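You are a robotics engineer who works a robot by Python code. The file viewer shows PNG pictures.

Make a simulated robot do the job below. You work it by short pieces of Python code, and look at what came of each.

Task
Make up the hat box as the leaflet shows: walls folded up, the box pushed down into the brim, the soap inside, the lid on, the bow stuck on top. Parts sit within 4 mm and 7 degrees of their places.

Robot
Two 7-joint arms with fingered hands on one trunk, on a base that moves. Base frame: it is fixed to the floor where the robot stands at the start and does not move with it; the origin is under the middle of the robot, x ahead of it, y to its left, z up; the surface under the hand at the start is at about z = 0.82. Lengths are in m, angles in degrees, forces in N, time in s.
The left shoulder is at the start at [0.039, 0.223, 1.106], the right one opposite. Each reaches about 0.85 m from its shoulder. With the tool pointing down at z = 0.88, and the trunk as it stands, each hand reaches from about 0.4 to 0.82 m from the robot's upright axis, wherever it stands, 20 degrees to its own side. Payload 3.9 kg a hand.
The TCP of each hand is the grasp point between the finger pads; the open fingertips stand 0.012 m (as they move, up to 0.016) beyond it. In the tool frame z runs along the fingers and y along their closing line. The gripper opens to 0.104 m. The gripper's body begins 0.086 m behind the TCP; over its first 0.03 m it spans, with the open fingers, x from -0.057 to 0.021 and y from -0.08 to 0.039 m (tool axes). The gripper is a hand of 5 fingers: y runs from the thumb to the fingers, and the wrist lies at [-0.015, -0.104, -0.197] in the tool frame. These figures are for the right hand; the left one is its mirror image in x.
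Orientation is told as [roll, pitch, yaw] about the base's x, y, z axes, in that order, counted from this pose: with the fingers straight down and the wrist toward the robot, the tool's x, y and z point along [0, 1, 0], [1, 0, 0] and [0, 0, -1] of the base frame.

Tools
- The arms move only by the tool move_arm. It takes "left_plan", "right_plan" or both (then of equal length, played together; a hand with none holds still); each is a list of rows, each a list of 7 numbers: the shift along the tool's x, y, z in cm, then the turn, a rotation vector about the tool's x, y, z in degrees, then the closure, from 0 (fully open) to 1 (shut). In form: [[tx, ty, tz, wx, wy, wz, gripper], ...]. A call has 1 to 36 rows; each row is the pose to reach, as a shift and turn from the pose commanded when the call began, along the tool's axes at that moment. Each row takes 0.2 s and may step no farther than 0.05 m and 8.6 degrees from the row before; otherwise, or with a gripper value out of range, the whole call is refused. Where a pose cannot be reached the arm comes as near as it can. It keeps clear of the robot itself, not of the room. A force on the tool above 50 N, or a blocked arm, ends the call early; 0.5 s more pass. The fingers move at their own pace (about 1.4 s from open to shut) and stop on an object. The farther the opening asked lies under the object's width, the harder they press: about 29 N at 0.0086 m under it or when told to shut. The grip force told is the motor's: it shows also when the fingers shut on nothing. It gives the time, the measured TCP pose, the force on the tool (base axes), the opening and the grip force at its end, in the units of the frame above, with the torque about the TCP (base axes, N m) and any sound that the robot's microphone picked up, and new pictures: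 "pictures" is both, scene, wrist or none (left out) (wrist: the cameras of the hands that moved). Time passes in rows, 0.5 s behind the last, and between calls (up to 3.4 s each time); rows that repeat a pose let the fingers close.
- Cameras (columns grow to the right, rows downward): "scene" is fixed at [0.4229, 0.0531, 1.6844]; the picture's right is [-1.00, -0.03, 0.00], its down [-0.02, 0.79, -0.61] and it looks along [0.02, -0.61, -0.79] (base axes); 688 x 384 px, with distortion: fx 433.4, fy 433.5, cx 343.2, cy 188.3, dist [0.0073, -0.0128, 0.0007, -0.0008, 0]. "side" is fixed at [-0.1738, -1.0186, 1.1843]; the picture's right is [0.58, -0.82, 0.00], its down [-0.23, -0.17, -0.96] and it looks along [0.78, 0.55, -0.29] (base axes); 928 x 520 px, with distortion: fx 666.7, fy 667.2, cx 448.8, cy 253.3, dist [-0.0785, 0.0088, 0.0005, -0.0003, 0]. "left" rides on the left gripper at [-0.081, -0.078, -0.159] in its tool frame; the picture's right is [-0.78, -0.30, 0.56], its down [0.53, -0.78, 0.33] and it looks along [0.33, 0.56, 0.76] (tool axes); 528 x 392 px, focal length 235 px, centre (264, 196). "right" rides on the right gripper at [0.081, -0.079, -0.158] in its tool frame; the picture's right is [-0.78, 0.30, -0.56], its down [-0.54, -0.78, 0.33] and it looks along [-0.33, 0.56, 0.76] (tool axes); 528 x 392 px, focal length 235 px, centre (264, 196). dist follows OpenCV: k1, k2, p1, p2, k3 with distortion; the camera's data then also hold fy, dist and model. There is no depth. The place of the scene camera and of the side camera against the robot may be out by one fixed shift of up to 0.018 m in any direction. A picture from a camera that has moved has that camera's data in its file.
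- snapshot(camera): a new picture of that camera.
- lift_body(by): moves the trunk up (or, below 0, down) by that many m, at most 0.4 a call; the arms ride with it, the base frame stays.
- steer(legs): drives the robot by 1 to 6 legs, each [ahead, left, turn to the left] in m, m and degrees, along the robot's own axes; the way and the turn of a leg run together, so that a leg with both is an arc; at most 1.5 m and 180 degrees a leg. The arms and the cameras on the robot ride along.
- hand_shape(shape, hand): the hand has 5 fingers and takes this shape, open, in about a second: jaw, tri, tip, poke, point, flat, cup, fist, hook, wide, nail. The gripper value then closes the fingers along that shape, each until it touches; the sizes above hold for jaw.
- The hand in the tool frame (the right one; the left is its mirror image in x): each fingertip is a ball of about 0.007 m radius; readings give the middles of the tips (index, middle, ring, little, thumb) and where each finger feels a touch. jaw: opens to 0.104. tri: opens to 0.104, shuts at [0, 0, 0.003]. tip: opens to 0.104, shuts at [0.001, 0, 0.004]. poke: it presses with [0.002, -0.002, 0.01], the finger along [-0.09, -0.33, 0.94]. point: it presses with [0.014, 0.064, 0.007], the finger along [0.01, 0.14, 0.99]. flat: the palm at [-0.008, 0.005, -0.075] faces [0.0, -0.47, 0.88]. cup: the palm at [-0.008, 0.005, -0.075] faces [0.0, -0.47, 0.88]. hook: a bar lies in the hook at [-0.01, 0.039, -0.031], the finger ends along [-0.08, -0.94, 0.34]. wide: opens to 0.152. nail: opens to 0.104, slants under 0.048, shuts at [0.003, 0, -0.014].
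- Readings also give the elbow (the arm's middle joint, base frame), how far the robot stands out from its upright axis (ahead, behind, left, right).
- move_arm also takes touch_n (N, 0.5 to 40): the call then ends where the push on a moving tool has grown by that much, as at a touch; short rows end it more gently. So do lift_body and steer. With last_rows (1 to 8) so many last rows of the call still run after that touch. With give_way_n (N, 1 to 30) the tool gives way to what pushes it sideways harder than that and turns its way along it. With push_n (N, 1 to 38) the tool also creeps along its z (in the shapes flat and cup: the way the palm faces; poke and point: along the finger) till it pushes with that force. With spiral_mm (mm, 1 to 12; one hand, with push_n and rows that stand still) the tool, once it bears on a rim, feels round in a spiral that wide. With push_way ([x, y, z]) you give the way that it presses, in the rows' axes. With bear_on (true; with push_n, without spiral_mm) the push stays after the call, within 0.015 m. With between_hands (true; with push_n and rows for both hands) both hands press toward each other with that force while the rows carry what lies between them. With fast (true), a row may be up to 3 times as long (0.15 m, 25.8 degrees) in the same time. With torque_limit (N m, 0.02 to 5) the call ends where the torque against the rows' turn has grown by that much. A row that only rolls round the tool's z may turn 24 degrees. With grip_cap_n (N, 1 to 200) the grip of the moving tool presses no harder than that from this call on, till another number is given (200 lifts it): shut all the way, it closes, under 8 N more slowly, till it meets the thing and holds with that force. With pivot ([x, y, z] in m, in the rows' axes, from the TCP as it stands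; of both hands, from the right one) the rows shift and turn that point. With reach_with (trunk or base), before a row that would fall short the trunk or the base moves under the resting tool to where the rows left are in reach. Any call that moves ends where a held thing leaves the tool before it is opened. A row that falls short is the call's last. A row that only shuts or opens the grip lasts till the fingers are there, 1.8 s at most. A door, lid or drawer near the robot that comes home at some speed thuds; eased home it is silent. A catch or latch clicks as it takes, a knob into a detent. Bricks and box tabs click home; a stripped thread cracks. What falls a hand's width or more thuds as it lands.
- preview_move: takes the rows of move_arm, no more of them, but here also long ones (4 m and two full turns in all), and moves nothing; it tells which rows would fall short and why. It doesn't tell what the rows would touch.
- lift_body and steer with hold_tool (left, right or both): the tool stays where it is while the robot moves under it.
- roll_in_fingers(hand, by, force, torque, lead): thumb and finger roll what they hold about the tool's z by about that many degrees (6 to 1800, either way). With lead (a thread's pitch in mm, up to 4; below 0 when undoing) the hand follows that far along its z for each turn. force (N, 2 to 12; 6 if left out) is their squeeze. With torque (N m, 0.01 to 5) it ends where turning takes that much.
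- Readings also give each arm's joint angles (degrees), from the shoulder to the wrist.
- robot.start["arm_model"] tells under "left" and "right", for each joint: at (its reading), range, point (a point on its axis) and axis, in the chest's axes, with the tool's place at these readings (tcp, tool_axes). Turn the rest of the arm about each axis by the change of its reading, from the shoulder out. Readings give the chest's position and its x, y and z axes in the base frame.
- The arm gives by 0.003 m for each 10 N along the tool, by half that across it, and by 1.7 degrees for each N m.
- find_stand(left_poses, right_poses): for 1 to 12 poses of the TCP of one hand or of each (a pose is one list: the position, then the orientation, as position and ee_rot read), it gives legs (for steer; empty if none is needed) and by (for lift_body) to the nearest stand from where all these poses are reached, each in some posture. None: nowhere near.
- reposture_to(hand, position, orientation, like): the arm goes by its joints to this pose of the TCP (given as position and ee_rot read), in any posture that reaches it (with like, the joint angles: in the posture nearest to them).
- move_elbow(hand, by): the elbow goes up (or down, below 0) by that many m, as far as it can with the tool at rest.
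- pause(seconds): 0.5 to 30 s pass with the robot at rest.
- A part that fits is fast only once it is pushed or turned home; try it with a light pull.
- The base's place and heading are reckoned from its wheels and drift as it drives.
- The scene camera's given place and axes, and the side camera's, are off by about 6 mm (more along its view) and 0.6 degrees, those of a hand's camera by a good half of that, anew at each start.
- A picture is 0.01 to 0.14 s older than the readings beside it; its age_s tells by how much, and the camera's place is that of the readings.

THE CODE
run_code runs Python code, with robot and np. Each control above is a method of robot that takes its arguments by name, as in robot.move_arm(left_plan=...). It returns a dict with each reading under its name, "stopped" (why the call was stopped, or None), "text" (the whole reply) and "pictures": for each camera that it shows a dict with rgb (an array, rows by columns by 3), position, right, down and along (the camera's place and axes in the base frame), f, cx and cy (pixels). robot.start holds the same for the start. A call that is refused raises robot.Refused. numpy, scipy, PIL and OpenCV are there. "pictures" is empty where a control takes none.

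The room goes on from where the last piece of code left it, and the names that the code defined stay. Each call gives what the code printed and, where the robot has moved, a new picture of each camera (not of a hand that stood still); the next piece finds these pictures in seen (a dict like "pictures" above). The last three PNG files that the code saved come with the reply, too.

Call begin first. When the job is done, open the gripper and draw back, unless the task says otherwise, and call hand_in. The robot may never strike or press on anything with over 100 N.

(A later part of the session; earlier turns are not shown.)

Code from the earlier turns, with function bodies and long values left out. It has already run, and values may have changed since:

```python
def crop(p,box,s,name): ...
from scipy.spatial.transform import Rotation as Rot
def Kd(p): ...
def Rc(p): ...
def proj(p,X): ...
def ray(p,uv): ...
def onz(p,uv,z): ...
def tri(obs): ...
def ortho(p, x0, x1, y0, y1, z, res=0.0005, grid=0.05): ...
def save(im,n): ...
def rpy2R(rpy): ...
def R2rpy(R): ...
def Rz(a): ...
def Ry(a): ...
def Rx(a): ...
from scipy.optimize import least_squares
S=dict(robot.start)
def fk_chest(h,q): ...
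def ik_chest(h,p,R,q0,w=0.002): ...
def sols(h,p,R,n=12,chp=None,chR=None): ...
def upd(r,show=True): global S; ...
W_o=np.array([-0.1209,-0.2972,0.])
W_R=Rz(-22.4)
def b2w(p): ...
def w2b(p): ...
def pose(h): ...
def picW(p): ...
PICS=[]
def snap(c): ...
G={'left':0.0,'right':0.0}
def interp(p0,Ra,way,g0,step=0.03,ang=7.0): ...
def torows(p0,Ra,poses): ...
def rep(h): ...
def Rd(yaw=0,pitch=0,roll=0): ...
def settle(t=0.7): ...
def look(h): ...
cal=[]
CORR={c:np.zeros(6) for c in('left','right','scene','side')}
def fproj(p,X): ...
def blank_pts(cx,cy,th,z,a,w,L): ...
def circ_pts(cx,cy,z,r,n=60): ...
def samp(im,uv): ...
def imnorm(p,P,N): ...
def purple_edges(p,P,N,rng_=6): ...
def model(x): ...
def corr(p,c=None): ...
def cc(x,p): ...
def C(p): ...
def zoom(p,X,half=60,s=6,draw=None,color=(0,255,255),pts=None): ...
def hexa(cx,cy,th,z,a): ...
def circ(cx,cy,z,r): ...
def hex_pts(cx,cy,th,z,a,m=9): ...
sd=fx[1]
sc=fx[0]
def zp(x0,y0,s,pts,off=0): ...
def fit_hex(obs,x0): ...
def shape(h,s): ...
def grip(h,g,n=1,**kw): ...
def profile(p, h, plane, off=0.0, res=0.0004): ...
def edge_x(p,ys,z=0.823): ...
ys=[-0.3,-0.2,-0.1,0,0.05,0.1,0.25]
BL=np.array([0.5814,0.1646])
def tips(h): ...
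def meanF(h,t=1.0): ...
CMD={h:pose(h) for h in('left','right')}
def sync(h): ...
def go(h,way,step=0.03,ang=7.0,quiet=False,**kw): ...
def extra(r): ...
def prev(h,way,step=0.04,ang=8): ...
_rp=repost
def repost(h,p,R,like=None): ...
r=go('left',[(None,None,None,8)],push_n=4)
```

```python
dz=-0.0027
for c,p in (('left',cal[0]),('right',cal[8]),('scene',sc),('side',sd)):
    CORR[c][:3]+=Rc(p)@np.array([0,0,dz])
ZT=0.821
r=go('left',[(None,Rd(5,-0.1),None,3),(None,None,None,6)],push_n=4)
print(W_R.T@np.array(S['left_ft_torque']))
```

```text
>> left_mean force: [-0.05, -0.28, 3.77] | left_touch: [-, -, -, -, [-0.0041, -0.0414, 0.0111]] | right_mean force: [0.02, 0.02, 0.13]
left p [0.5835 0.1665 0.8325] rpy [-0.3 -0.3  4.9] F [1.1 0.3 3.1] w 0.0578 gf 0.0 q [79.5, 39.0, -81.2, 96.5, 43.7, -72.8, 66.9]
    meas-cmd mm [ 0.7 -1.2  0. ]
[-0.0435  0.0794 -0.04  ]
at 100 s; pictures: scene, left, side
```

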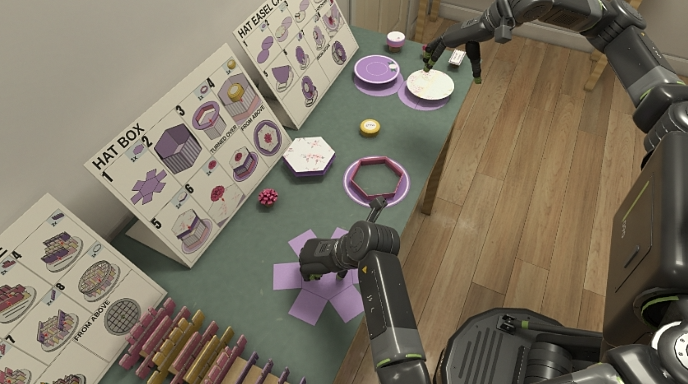

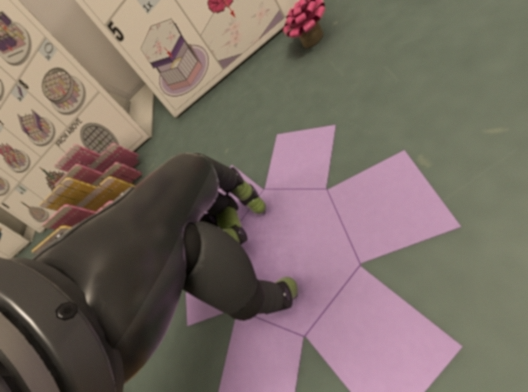

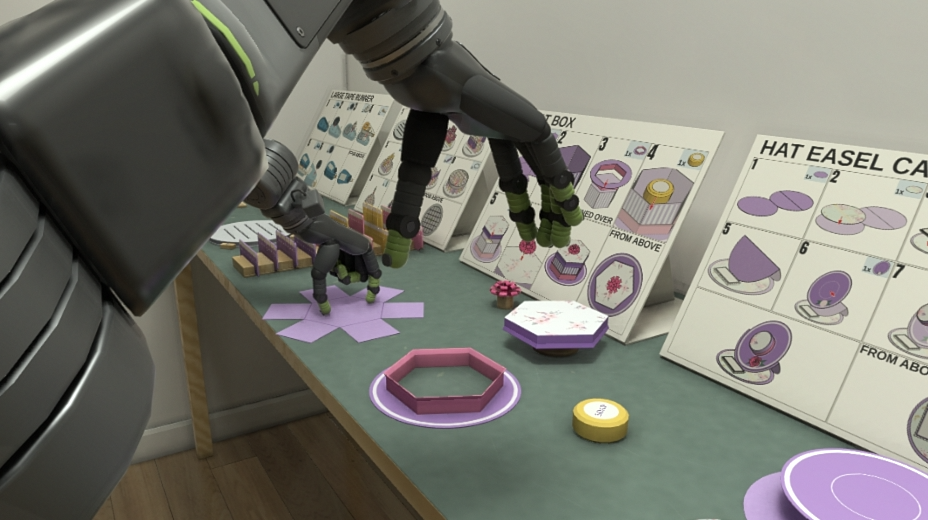

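```python
print(S['left_fingertips'])
r=go('left',[(None,Rd(5,1.2),None,3),(None,None,None,6)],push_n=4)
print(W_R.T@np.array(S['left_ft_torque'])); print(S['left_fingertips'])
```

```text
[[0.0001, 0.0376, 0.0045], [0.0086, -0.0038, -0.0479], [0.0255, -0.0065, -0.0557], [0.0357, -0.0082, -0.0631], [-0.0001, -0.0369, 0.0031]]
  >> left_mean force: [-1.23, 0.18, 3.99] | left_touch: [[-0.0034, 0.0428, 0.0127], -, -, -, -] | right_mean force: [-0.2, -0.18, 0.0]
left p [0.5829 0.1661 0.8333] rpy [-0.3  0.5  5. ] F [-2.9  0.4  4.8] w 0.0668 gf 0.0 q [79.7, 38.7, -81.0, 95.9, 44.7, -73.2, 66.2]
    meas-cmd mm [ 0.1 -1.6  0. ]
[-0.0146 -0.2007  0.01  ]
[[0.0001, 0.0384, 0.0046], [0.0093, -0.0038, -0.047], [0.0248, -0.0067, -0.0551], [0.0371, -0.0084, -0.0622], [-0.0002, -0.0401, 0.0035]]
at 102 s; pictures: scene, left, side
```

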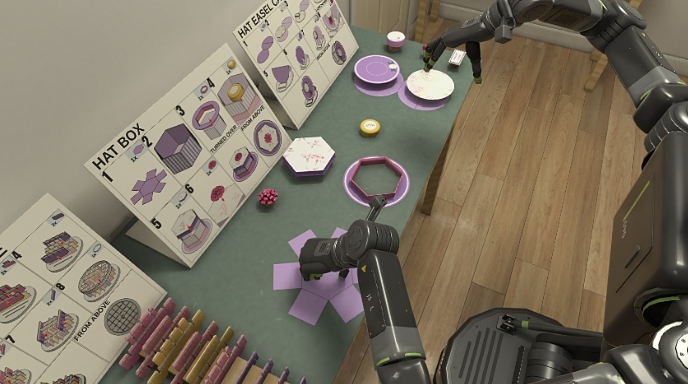

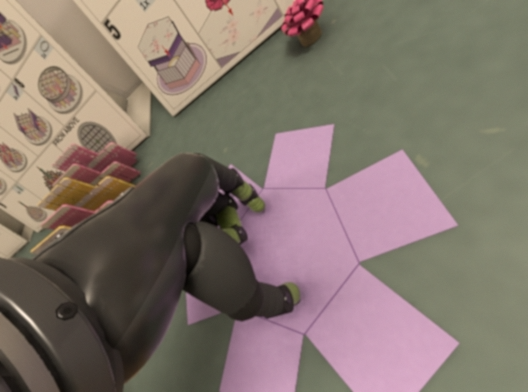

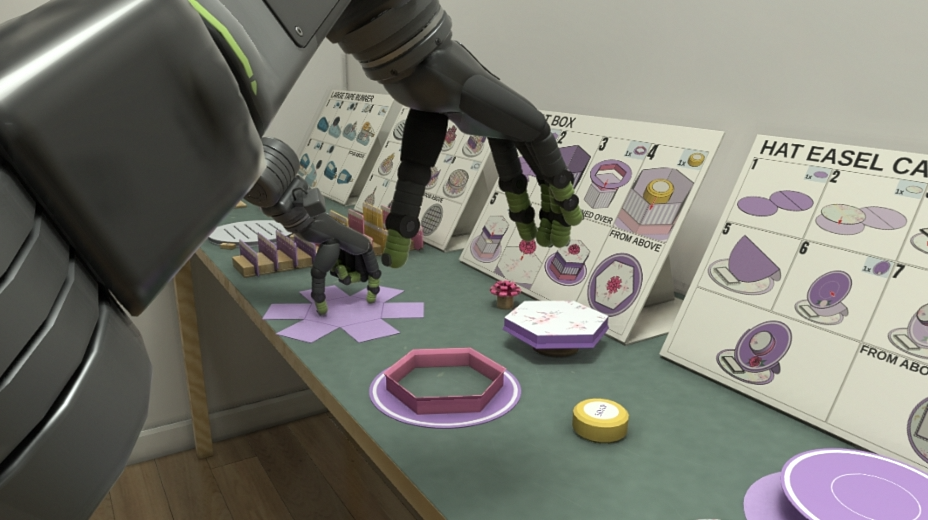

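```python
def fit_blank(ps,x0,z=0.8213,rgs=(14,10,6,4),flaps=range(6),free_z=False):
    x=np.array(x0,float)
    sel=np.concatenate([np.arange(19*k,19*k+19) for k in flaps])
    def mdl(x):
        P,N=blank_pts(x[0],x[1],x[2],z,0.0528,0.0609,0.0616); return P[sel],N[sel]
    for rg in rgs:
        P,N=mdl(x); obs=[]
        for p in ps:
            q=C(p); e=purple_edges(q,P,N,rg)
            if e: obs.append((q,np.array([a[0] for a in e]),np.array([a[1] for a in e]),np.array([a[2] for a in e])))
        def res(x):
            P,N=mdl(x); return np.concatenate([((fproj(q,P[i])-uv)*n).sum(1)+0.25 for q,i,uv,n in obs])
        s=least_squares(res,x,loss='soft_l1',f_scale=0.5,x_scale=[.001,.001,1]); x=s.x
    return x,len(s.fun),np.sqrt(np.mean(s.fun**2))
print(fit_blank([snap('left')],[0.58,0.165,29.6]),fit_blank([snap('side')],[0.58,0.165,29.6]))
z=CMD['left'][0][2]
r=go('left',[(None,Rd(5,0.3),None,3),(None,None,None,3),([0.56,0.145,z],Rd(-9,0.3)),(None,None,None,3)],step=0.003,ang=1.5,push_n=5)
print(W_R.T@np.array(S['left_ft_torque'])); 
print(fit_blank([snap('left')],[0.557,0.143,16]),fit_blank([snap('side')],[0.557,0.143,16]))
```

```text
(array([ 0.5795,  0.165 , 29.6044]), 71, np.float64(0.23239207641418672)) (array([ 0.5792,  0.1654, 29.5539]), 97, np.float64(0.11438398683533835))
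  >> left_mean force: [1.1, 0.0, 4.86] | left_touch: [[-0.0025, 0.0425, 0.011], -, -, -, [-0.0036, -0.0444, 0.0108]] | right_mean force: [-0.2, 0.18, -0.18]
left p [0.5616 0.1439 0.8324] rpy [-0.4 -0.1 -8.7] F [0.6 0.3 4.8] w 0.0628 gf 0.0 q [78.8, 41.0, -81.1, 100.9, 47.2, -67.1, 56.3]
    meas-cmd mm [ 1.7 -1.1 -0. ]
[-0.0364 -0.0691 -0.05  ]
(array([ 0.5663,  0.1524, 25.7586]), 65, np.float64(0.18340351429948573)) (array([ 0.5674,  0.154 , 25.74  ]), 82, np.float64(0.13644087614204947))
at 106 s; pictures: scene, left, side
```

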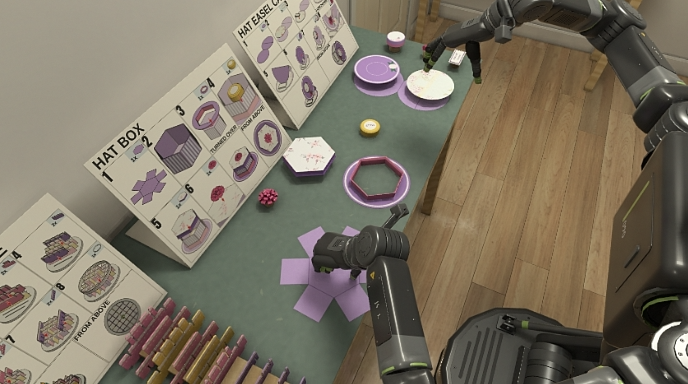

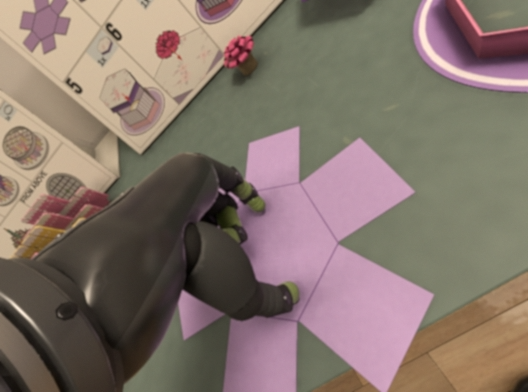

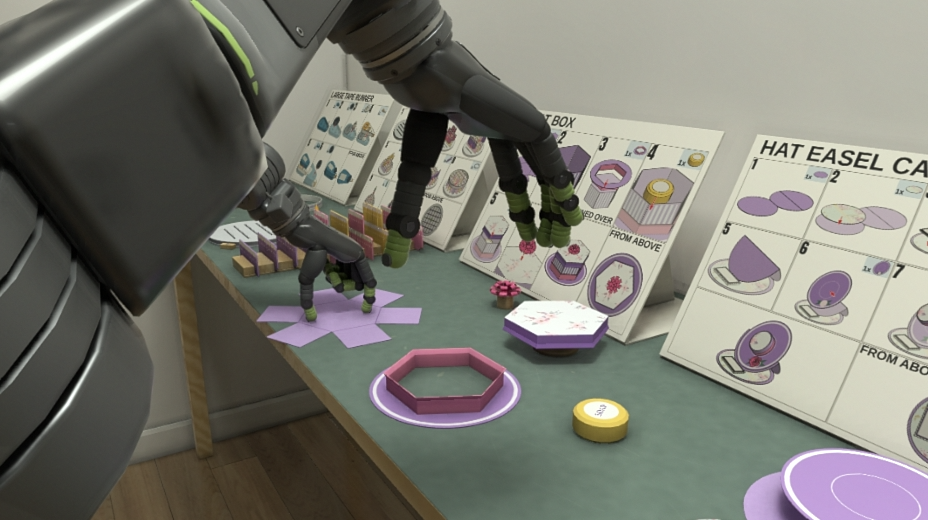

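```python
p=CMD['left'][0]
go('left',[([p[0],p[1],0.86],None)],step=0.01); go('left',[([0.50,0.17,0.92],Rd(0))])
shape('left','flat'); settle(); print(S['left_fingertips'])
save(profile(snap('side'),'left','yz'),'a.png')
```

```text
left p [0.559  0.1441 0.8567] rpy [-0.1  0.2 -8.8] F [-0.7  0.6 -0.2] w 0.0673 gf 0.1 q [81.1, 41.2, -79.6, 102.0, 50.0, -70.0, 55.3]
    meas-cmd mm [-1.  -0.9 -3.3]
left p [0.4975 0.1689 0.9176] rpy [-0.2 -0.4  0.1] F [-0.1 -0.1  0.3] w 0.0673 gf 0.0 q [86.3, 48.4, -76.6, 118.5, 52.5, -84.4, 68.6]
    meas-cmd mm [-2.5 -1.1 -2.4]
[[-0.0118, 0.0956, -0.0248], [0.0115, 0.1056, -0.019], [0.033, 0.0977, -0.0236], [0.0561, 0.0754, -0.0358], [-0.0404, 0.0571, -0.0472]]
at 110 s; pictures: scene, left, side, a.png
```

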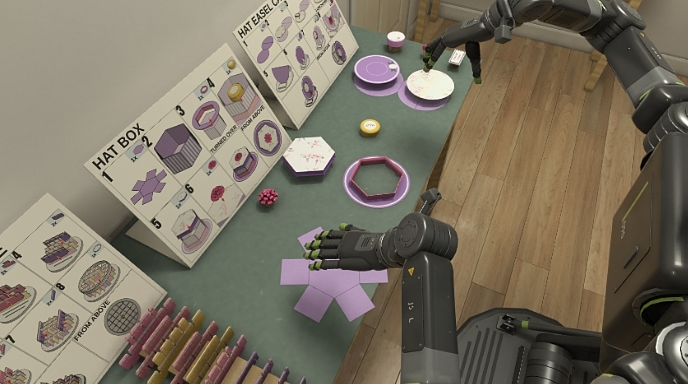

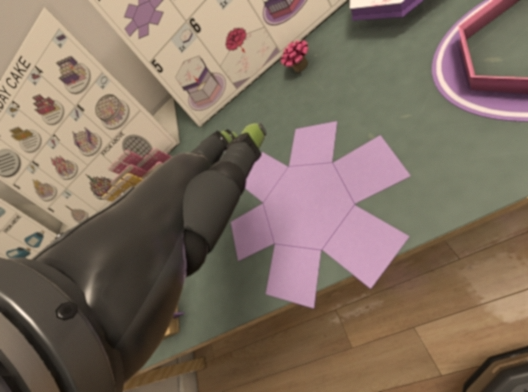

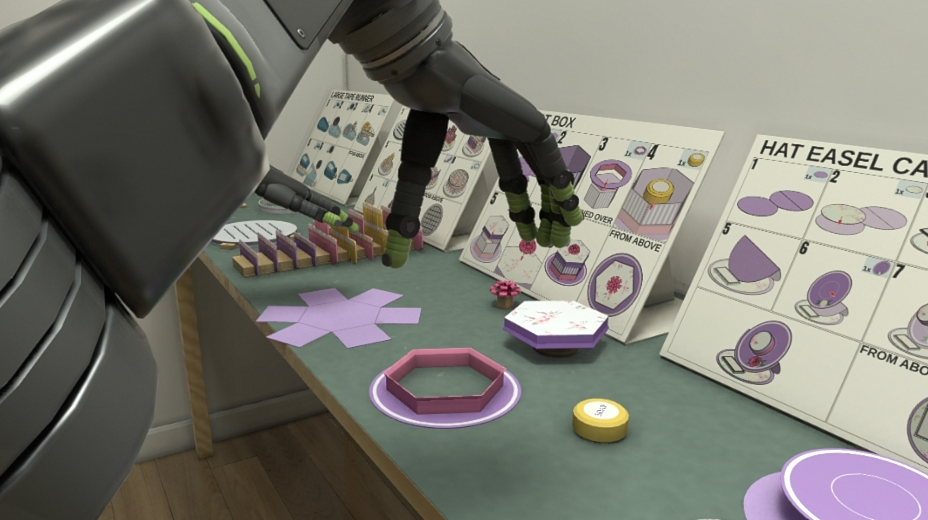

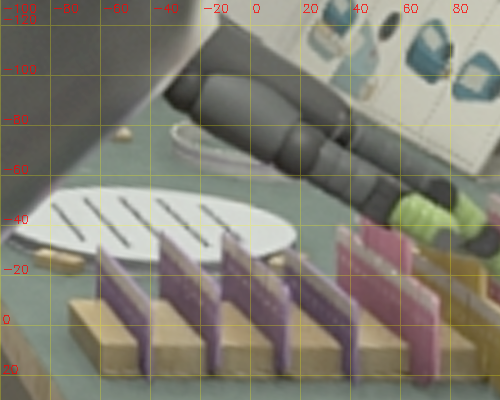

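```python
def blend(h,f=0.7):
    settle(0.5); pm,Rm=pose(h); p,R=CMD[h]
    CMD[h]=(p+(pm-p)*f, R@Rot.from_rotvec(Rot.from_matrix(R.T@Rm).as_rotvec()*f*0.5).as_matrix())
blend('left',0.9)
b,n,e=fit_blank([snap('left'),snap('side')],[0.566,0.153,25.7]); print(b,n,e)
tm=np.array([0.0115,0.1056,-0.019])
def at(pt,R,off): return (np.array(pt,float)-R@off,R)
Rf=Rd(8,-23)
w=[at([b[0]+0.005,b[1],0.90],Rf,tm),at([b[0]+0.005,b[1],0.845],Rf,tm)]
prev('left',w)
go('left',w,step=0.02); blend('left'); print(tips('left'))
```

```text
[ 0.5661  0.1546 25.8919] 190 0.27925804689117956
every row is in reach
left fingertips at the last pose, as now bent (base frame): [[0.451, -0.392, 0.846], [0.468, -0.373, 0.845], [0.464, -0.349, 0.846], [0.446, -0.322, 0.848], [0.4, -0.409, 0.851]]
left p [0.4857 0.1328 0.7848] rpy [ -0.2 -23.    7.9] F [ 0.4  0.7 -0.5] w 0.096 gf 0.0 q [66.1, 40.1, -93.9, 121.5, -1.6, -88.1, 97.4]
    meas-cmd mm [ 2.   2.1 -1.4]
[[0.5649 0.1319 0.8451]
 [0.5731 0.1565 0.8436]
 [0.5612 0.1766 0.8447]
 [0.5337 0.1957 0.8479]
 [0.525  0.0976 0.8508]]
at 113 s; pictures: scene, left, side
```

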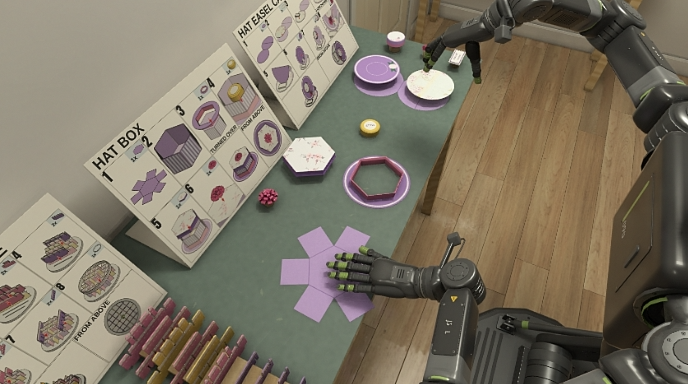

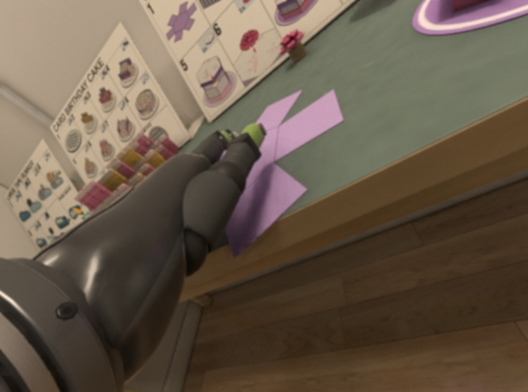

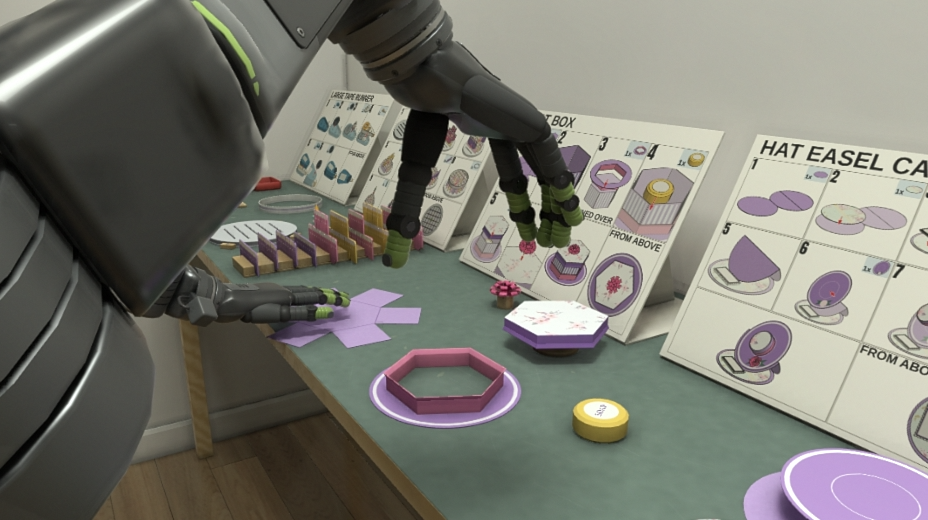

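```python
p,R=CMD['left']
r=go('left',[(p+[0,0,-0.010],None)],step=0.003,touch_n=3)
if not r['stopped']: r=go('left',[(p+[0,0,-0.021],None)],step=0.0007,touch_n=3)
def down(h): return [float(v) for v in CMD[h][1].T@np.array([0,0,-1.])]
print(tips('left'))
pz=CMD['left'][0].copy()
r=upd(robot.move_arm(left_plan=[[0,0,0,0,0,0,0]]*8,push_n=5,push_way=down('left'))); extra(r); rep('left'); print(tips('left'))
```

```text
left p [0.4849 0.1301 0.7758] rpy [ -0.2 -23.    7.9] F [-0.2 -0.1 -0.4] w 0.096 gf 0.0 q [65.0, 39.3, -94.3, 120.2, -2.8, -87.5, 97.9]
    meas-cmd mm [-0.3 -2.   0.5]
  >> left_touch: [[-0.0118, 0.0932, -0.019], [0.0102, 0.1038, -0.0148], [0.0318, 0.0949, -0.0195], -, -]
left p [0.4844 0.1292 0.7662] rpy [ -0.2 -23.3   7.9] F [ 1.  -0.5  3. ] w 0.096 gf 0.2 q [64.7, 39.1, -95.9, 119.1, -4.3, -86.9, 99.5]
    meas-cmd mm [-0.8 -2.9  1.9]
[[0.5632 0.1284 0.8268]
 [0.5738 0.1516 0.8267]
 [0.5596 0.1723 0.8267]
 [0.532  0.1922 0.8294]
 [0.5233 0.094  0.8323]]
  >> left_mean force: [-0.03, -0.06, 3.89] | left_touch: [[-0.011, 0.0943, -0.0189], [0.0105, 0.1048, -0.0151], [0.0324, 0.0959, -0.0187], -, -] | right_mean force: [-0.07, -0.09, -0.06]
left p [0.4859 0.1299 0.7642] rpy [ -0.2 -23.9   8. ] F [-0.4  0.7  5. ] w 0.0 gf 0.0 q [64.4, 39.0, -96.1, 118.9, -5.2, -86.9, 99.7]
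[[0.5647 0.1288 0.826 ]
 [0.5716 0.1537 0.8247]
 [0.5604 0.1729 0.8256]
 [0.5327 0.1928 0.828 ]
 [0.5242 0.0946 0.8306]]
at 120 s; pictures: scene, left, side
```

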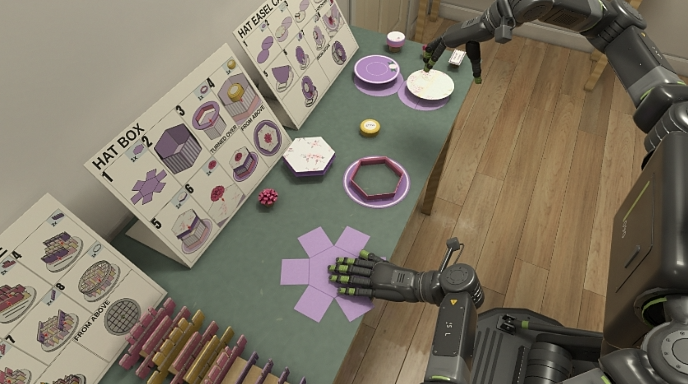

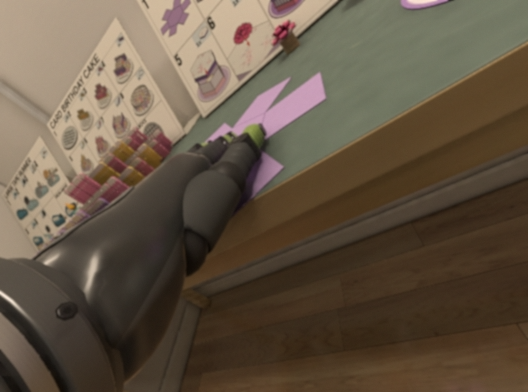

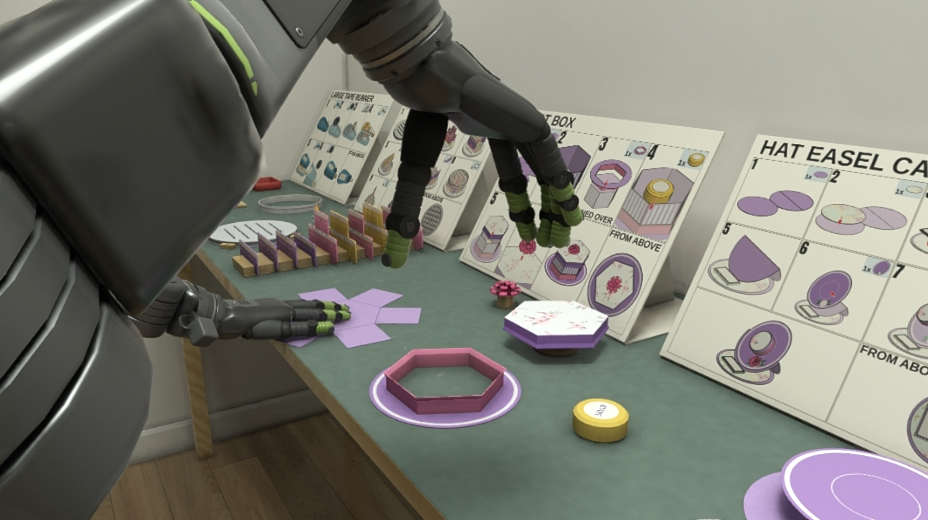

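```python
CMD['left']=(np.r_[CMD['left'][0][:2],pose('left')[0][2]-0.001],CMD['left'][1])
def drag(h,c,d,dth,n=4,steps=None):
    p,R=CMD[h]; c=np.r_[c[:2],0]; m=steps or int(max(np.linalg.norm(d)/0.003,abs(dth)/1.5,3))
    poses=[]
    for i in range(1,m+1):
        f=i/m; poses.append((c+np.r_[d,0]*f+Rz(dth*f)@(p-c),Rz(dth*f)@R,G[h]))
    poses=[(p,R,G[h])]*2+poses+[poses[-1]]*2
    r=upd(robot.move_arm(**{h+'_plan':torows(p,R,poses)},push_n=n,push_way=down(h))); extra(r)
    CMD[h]=(np.r_[poses[-1][0][:2],pose(h)[0][2]-0.001],poses[-1][1]); rep(h); return r
drag('left',b,np.array([-0.015,-0.015]),-12)
ps=[snap('scene'),snap('side')]
b2,n,e=fit_blank(ps,b+[-0.015,-0.015,-12]); print(b2,n,e,b2-b)
```

```text
>> left_mean force: [0.99, 0.78, 4.52] | left_touch: [[-0.0119, 0.0929, -0.0177], [0.0115, 0.1035, -0.0142], [0.0325, 0.0949, -0.0183], -, -] | right_mean force: [-0.01, -0.27, 0.25]
left p [0.4659 0.1329 0.7662] rpy [ -0.4 -24.   -3.5] F [-0.2  1.   4.8] w 0.0 gf 0.0 q [64.8, 46.5, -98.4, 123.7, -8.7, -74.4, 96.1]
[ 0.5551  0.1422 23.9812] 162 0.19977565854272675 [-0.011  -0.0124 -1.9108]
at 123 s; pictures: scene, left, side
```

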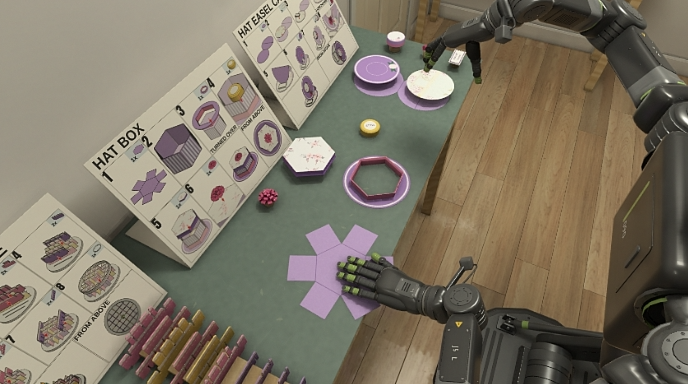

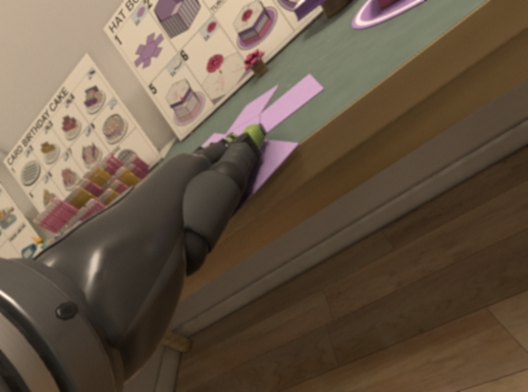

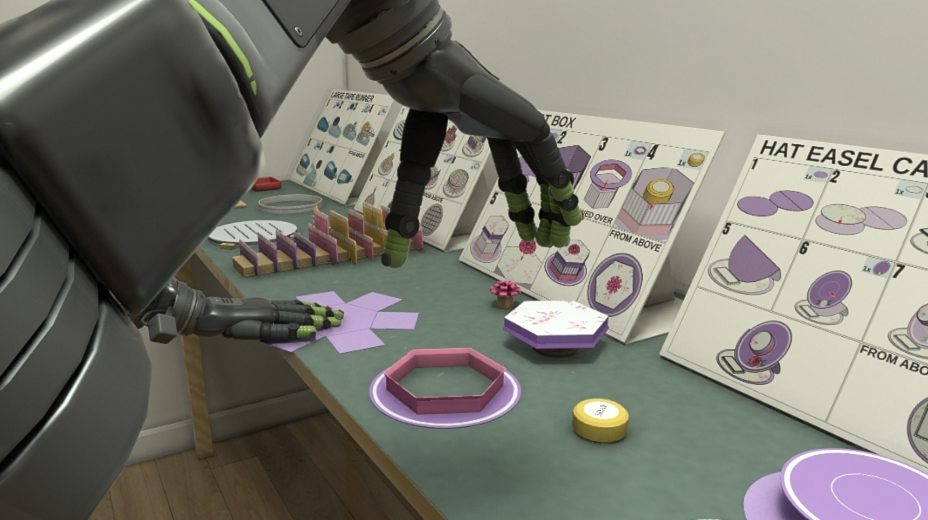

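```python
b=b2
drag('left',b,np.array([-0.028,-0.008]),0)
ps=[snap('scene'),snap('side')]
b2,n,e=fit_blank(ps,b+[-0.027,-0.008,0]); print(b2,n,e,b2-b); b=b2
```

```text
>> left_mean force: [0.52, 0.06, 4.1] | left_touch: [[-0.012, 0.0945, -0.0194], [0.0111, 0.1044, -0.0152], [0.0325, 0.0956, -0.019], -, -] | right_mean force: [-0.2, -0.1, 0.26]
left p [0.4389 0.1253 0.7644] rpy [ -0.2 -23.9  -3.7] F [0.9 0.5 5.2] w 0.0962 gf 0.1 q [62.1, 46.0, -98.9, 127.7, -11.4, -79.2, 96.1]
[ 0.5295  0.1346 24.4181] 155 0.24912110621766215 [-0.0256 -0.0076  0.4369]
at 126 s; pictures: scene, left, side
```

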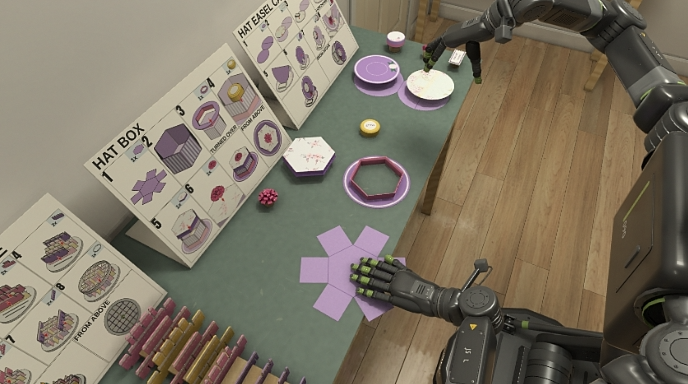

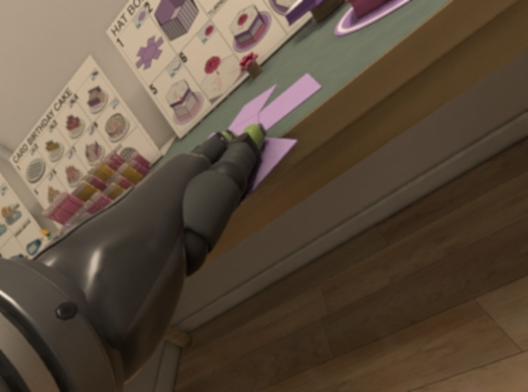

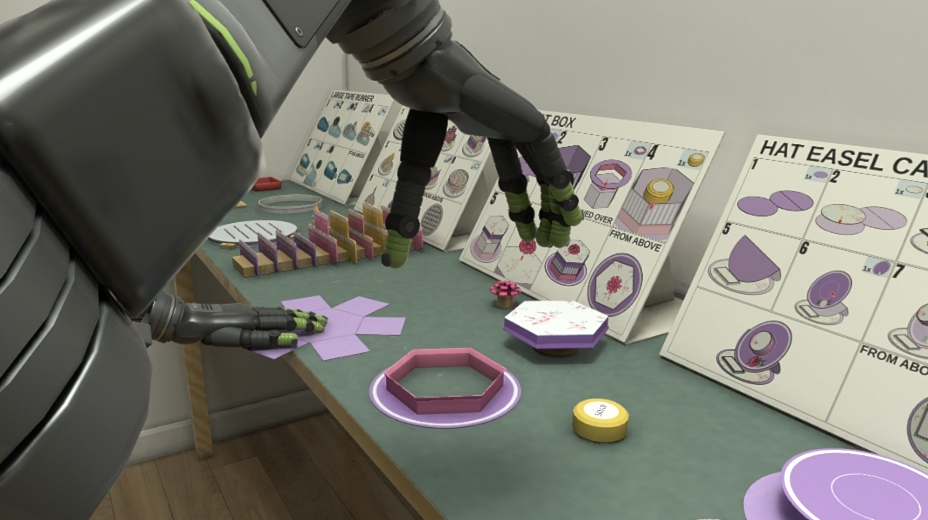

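```python
p,R=CMD['left']
go('left',[(p+[0,0,0.03],None)],step=0.01); go('left',[([0.48,0.20,0.92],Rd(-10,-10)),([0.53,0.19,0.94],Rd(-30,0))])
shape('left','poke'); blend('left')
ps=[snap('left'),snap('scene'),snap('side')]
for q in ps: print(fit_blank([q],b))
b,n,e=fit_blank(ps,b); print(b)
prev('left',[([b[0],b[1],0.87],Rd(-62)),([b[0],b[1],0.832],Rd(-62))])
```

```text
left p [0.4381 0.1254 0.7939] rpy [ -0.2 -23.2  -3.8] F [-1.4  0.3 -0.4] w 0.0 gf 0.1 q [64.5, 47.0, -96.2, 131.6, -6.1, -81.5, 93.0]
    meas-cmd mm [-1.2 -1.   0.5]
left p [0.5281 0.1894 0.9406] rpy [ -0.3   0.  -30. ] F [-0.5 -0.1 -0.3] w 0.0 gf 0.0 q [95.6, 54.2, -83.9, 106.1, 76.9, -61.5, 25.1]
    meas-cmd mm [-1.9 -0.6  0.6]
(array([ 0.528 ,  0.1338, 24.3141]), 77, np.float64(0.12806536086861192))
(array([ 0.5275,  0.134 , 24.4159]), 41, np.float64(0.1304812702527229))
(array([ 0.5281,  0.1353, 24.3802]), 80, np.float64(0.12227733428395177))
[ 0.5279  0.134  24.3658]
every row is in reach
left fingertips at the last pose, as now bent (base frame): [[0.417, -0.377, 0.828], [0.427, -0.372, 0.878], [0.443, -0.366, 0.886], [0.455, -0.364, 0.893], [0.412, -0.373, 0.872]]
at 131 s; pictures: scene, left, side
```

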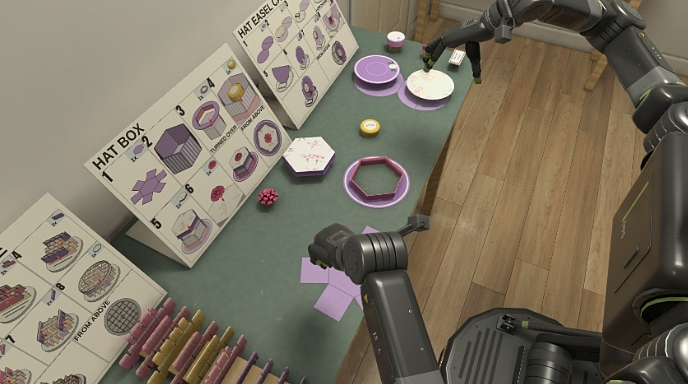

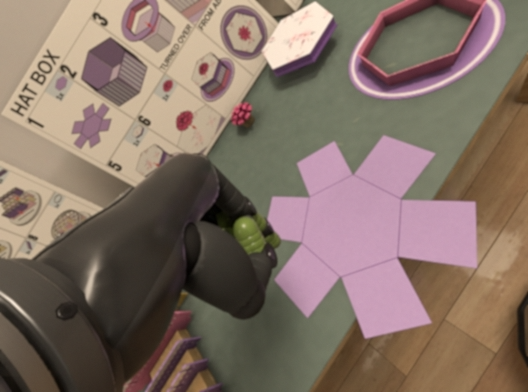

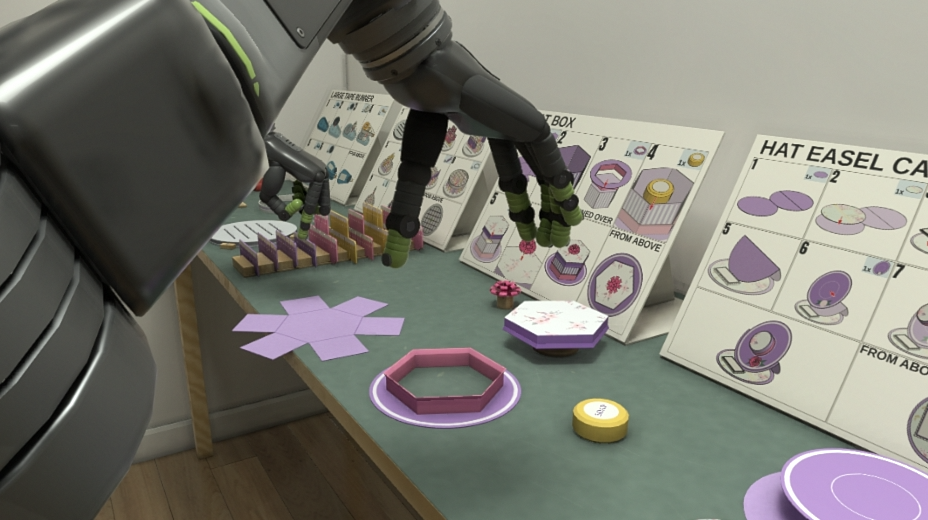

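```python
q=C(ps[0]); out=[]
for k in range(6):
    t=np.radians(b[2]+60*k); n=np.array([np.cos(t),np.sin(t),0]); s_=np.array([-n[1],n[0],0]); rs=np.arange(0.047,0.061,0.0001)
    v=np.mean([samp(q['rgb'],fproj(q,np.r_[b[:2],0.8213]+rs[:,None]*n+s_*l)).sum(1) for l in np.linspace(-.02,.02,15)],0)
    out.append(rs[np.argmin(v-np.linspace(v[0],v[-1],len(v)))])
print(out,np.mean(out))
tmR=np.array([-0.0115,0.1056,-0.019])
def radial(b,k,rho,z,lam=0):
    t=np.radians(b[2]+60*k); return np.array([b[0]+rho*np.cos(t)-lam*np.sin(t),b[1]+rho*np.sin(t)+lam*np.cos(t),z])
for yaw in (24.4,45,60):
    print(yaw); prev('right',[([0.40,-0.15,0.95],Rd(yaw/2,-14)),at(radial(b,3,0.125,0.86),Rd(yaw,-26),tmR),at(radial(b,3,0.125,0.805),Rd(yaw,-26),tmR),at(radial(b,3,0.098,0.805),Rd(yaw,-26),tmR)])
```

```text
[np.float64(0.054100000000000203), np.float64(0.0540000000000002), np.float64(0.0540000000000002), np.float64(0.054200000000000206), np.float64(0.05440000000000021), np.float64(0.0540000000000002)] 0.054116666666666875
24.4
right hand would fall short: row 5, 6, 7, 8, 9, 10, 11, 12, 13, 14 (row 5: joint 4 at its end (1 is at the shoulder); short by 0.02 m and 2.0 degrees; another posture of the arm reaches the last pose; with reach_with the robot looks for a place from which the rows are in reach)
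right fingertips at the last pose, as now bent (base frame): [[0.286, -0.361, 0.763], [0.288, -0.378, 0.763], [0.287, -0.395, 0.767], [0.278, -0.411, 0.783], [0.18, -0.37, 0.714]]
45
right hand would fall short: row 6, 7, 8, 9, 10, 11 (row 6: joint 4 at its end (1 is at the shoulder); short by 0.035 m and 4.0 degrees; another posture of the arm reaches the last pose; with reach_with the robot looks for a place from which the rows are in reach)
right fingertips at the last pose, as now bent (base frame): [[0.282, -0.374, 0.763], [0.291, -0.389, 0.763], [0.296, -0.405, 0.767], [0.292, -0.424, 0.783], [0.186, -0.42, 0.714]]
60
every row is in reach
right fingertips at the last pose, as now bent (base frame): [[0.283, -0.384, 0.764], [0.295, -0.396, 0.764], [0.304, -0.41, 0.767], [0.305, -0.429, 0.783], [0.202, -0.453, 0.714]]
at 131 s; pictures: scene, side
```

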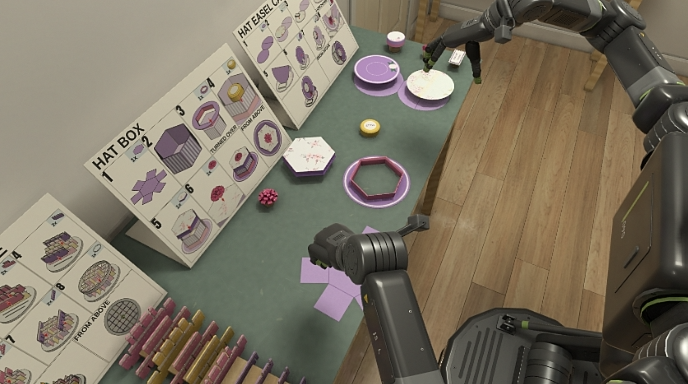

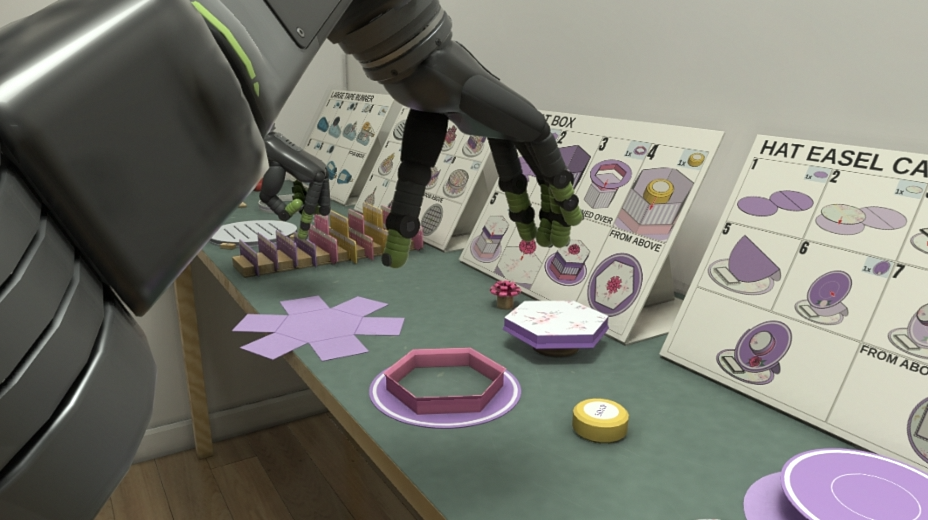

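```python
FIX={'scene':sc,'side':sd}
def snap(c):
    r=robot.snapshot(camera=c); p=picW(r['pictures'][c]); p['cam']=c
    if c in FIX:
        for k in('position','right','down','along'): p[k]=FIX[c][k]
    else: p['tool']=pose(c)
    p['id']=len(PICS); PICS.append(p); return p
b_before=b.copy()
r=upd(robot.steer(legs=[[-0.12,0,0]])); settle(); print(S['robot x, y, heading']); sync('left'); sync('right')
out=[]
for p,R in (([0.53,0.19,0.94],Rd(-30,0)),([0.54,0.16,0.95],Rd(-45,0)),([0.50,0.20,0.96],Rd(-15,0))):
    go('left',[(p,R)]); q=look('left'); out.append(fit_blank([q],b)[0]); print(out[-1]-b)
```

```text
[-0.2313, -0.2487, -22.5]
left p [0.532  0.1907 0.9397] rpy [ -0.3   0.3 -30. ] F [-0.7 -0.3 -0.2] w 0.0 gf 0.1 q [95.0, 37.6, -82.2, 72.1, 84.5, -59.9, 4.9]
    meas-cmd mm [ 2.   0.7 -0.3]
[ 0.0012  0.0014 -0.1327]
left p [0.5419 0.1598 0.9516] rpy [  0.    0.  -45.1] F [0.9 0.3 0.3] w 0.0 gf 0.2 q [94.3, 30.7, -77.8, 61.2, 93.4, -63.6, -16.9]
    meas-cmd mm [ 1.9 -0.2  1.6]
[0.0008 0.0006 0.0587]
left p [0.4996 0.2004 0.9615] rpy [ -0.1  -0.5 -14.9] F [-0.5  0.3 -0.5] w 0.0 gf 0.1 q [98.6, 42.9, -85.0, 86.1, 72.9, -64.1, 31.6]
    meas-cmd mm [-0.4  0.4  1.5]
[ 0.002   0.0004 -0.0708]
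at 139 s; pictures: scene, right, left, side
```

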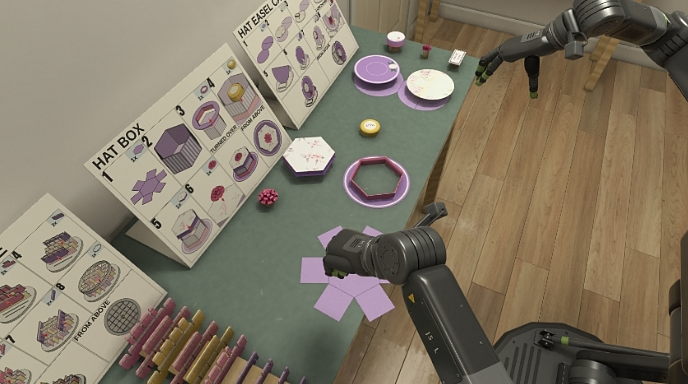

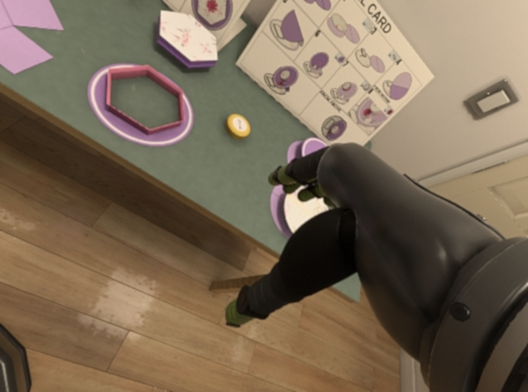

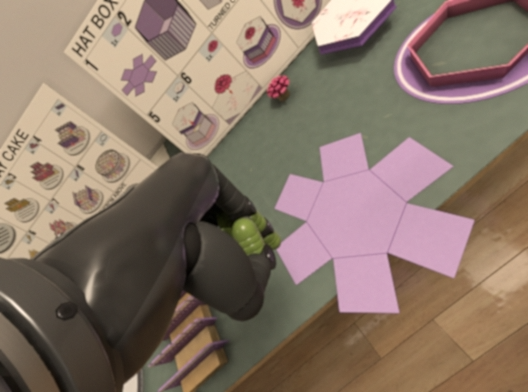

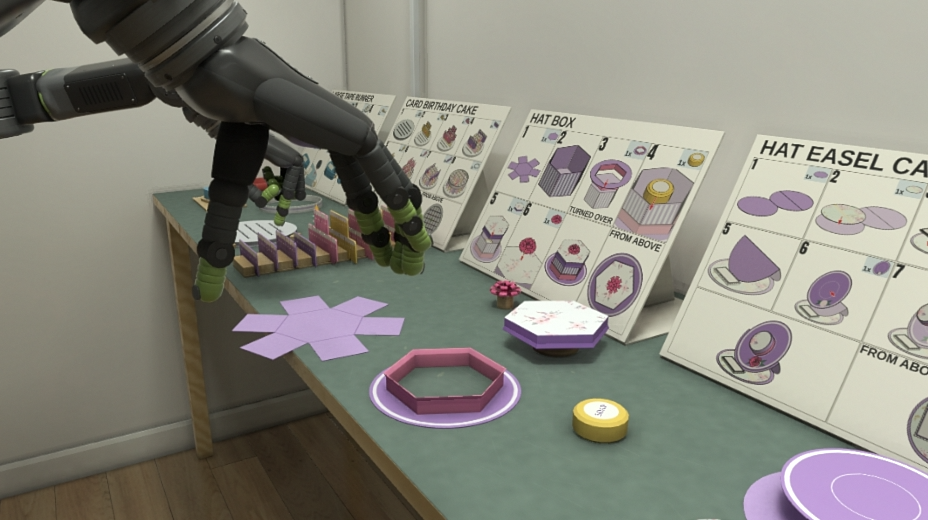

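```python
W_o=W_o+W_R@np.array([0.0012,0.0008,0]); blend('left'); blend('right')
shape('right','flat')
Rf=Rd(b[2],-26)
w=[([0.33,-0.12,0.93],Rd(15,-15)),at(radial(b,3,0.15,0.87),Rf,tmR),at(radial(b,3,0.14,0.805),Rf,tmR)]
prev('right',w)
go('left',[([b[0],b[1],0.90],Rd(-62)),([b[0],b[1],0.845],Rd(-62))],step=0.02); blend('left')
go('right',w,step=0.025); blend('right'); print(tips('right'),S['right_fingertips'])
```

```text
every row is in reach
right fingertips at the last pose, as now bent (base frame): [[0.267, -0.355, 0.802], [0.279, -0.378, 0.804], [0.269, -0.399, 0.8], [0.246, -0.421, 0.803], [0.22, -0.322, 0.808]]
left p [0.5275 0.1337 0.8439] rpy [  0.2   0.1 -62.1] F [ 0.2  0.4 -0.4] w 0.0 gf 0.0 q [84.1, 26.1, -77.6, 54.1, 100.7, -60.1, -41.7]
    meas-cmd mm [-0.3 -0.3 -1.1]
right p [0.3198 0.0501 0.7443] rpy [  0.2 -26.1  24.4] F [-0.5  0.4  0.1] w 0.0001 gf 0.1 q [58.1, 24.4, -95.8, 112.9, -13.1, -67.8, 84.4]
    meas-cmd mm [ 3.1 -1.   2.7]
[[0.3829 0.0898 0.8038]
 [0.4036 0.0755 0.8087]
 [0.4026 0.0524 0.8092]
 [0.389  0.0219 0.8062]
 [0.3311 0.0984 0.8117]] [[0.0103, 0.0925, -0.0208], [-0.0113, 0.1062, -0.0196], [-0.0319, 0.0971, -0.0247], [-0.054, 0.0733, -0.0331], [0.0396, 0.0567, -0.047]]
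at 150 s; pictures: scene, right, left, side
```

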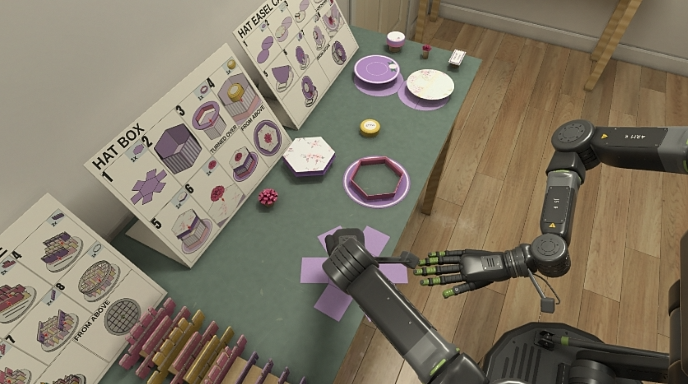

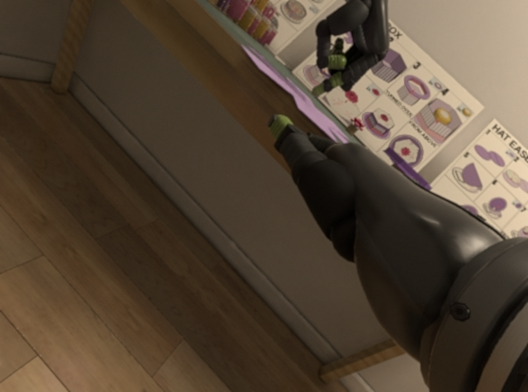

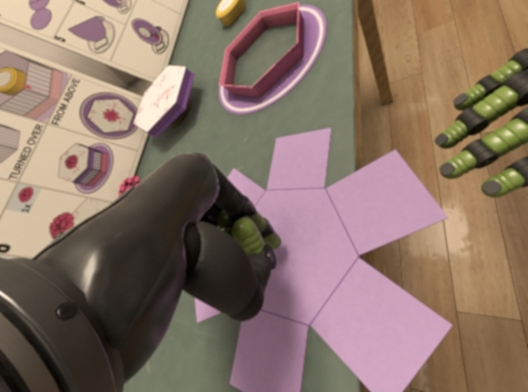

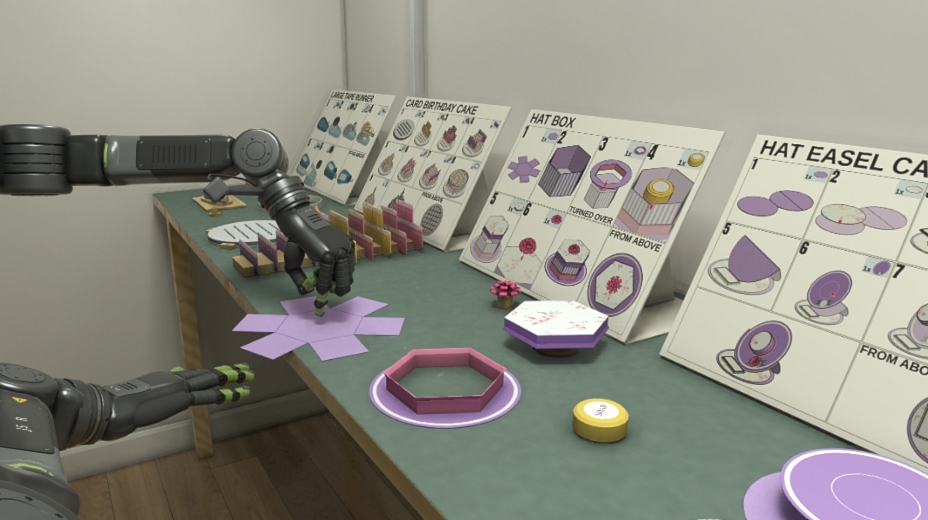

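```python
go('right',[at(radial(b,3,0.135,0.803),Rf,tmR),at(radial(b,3,0.100,0.803),Rf,tmR)],step=0.008,touch_n=4)
go('right',[at(radial(b,3,0.100,0.828),Rf,tmR)],step=0.003,touch_n=4)
print(meanF('right',2)); print(tips('right'))
q=snap('side'); save(zoom(q,[b[0]-0.03,b[1]-0.02,0.83],110,5),'a.png')
```

```text
right p [0.3529 0.0679 0.7411] rpy [  0.2 -26.   24.3] F [ 0.8  0.2 -0.8] w 0.0001 gf 0.0 q [59.2, 20.8, -93.8, 105.4, -10.6, -63.5, 83.3]
    meas-cmd mm [-0.2  0.4  1.5]
right p [0.3503 0.0695 0.764 ] rpy [  0.1 -26.   24.4] F [ 0.3 -0.5  0.6] w 0.0001 gf 0.0 q [61.4, 21.2, -93.0, 108.4, -7.5, -65.9, 81.9]
    meas-cmd mm [-2.8  1.9 -0.6]
[0.2464 0.0583 0.04  ]
[[0.4134 0.1094 0.8231]
 [0.434  0.095  0.828 ]
 [0.4331 0.0719 0.8285]
 [0.4194 0.0414 0.8256]
 [0.3616 0.1179 0.831 ]]
at 156 s; pictures: scene, right, side, a.png
```

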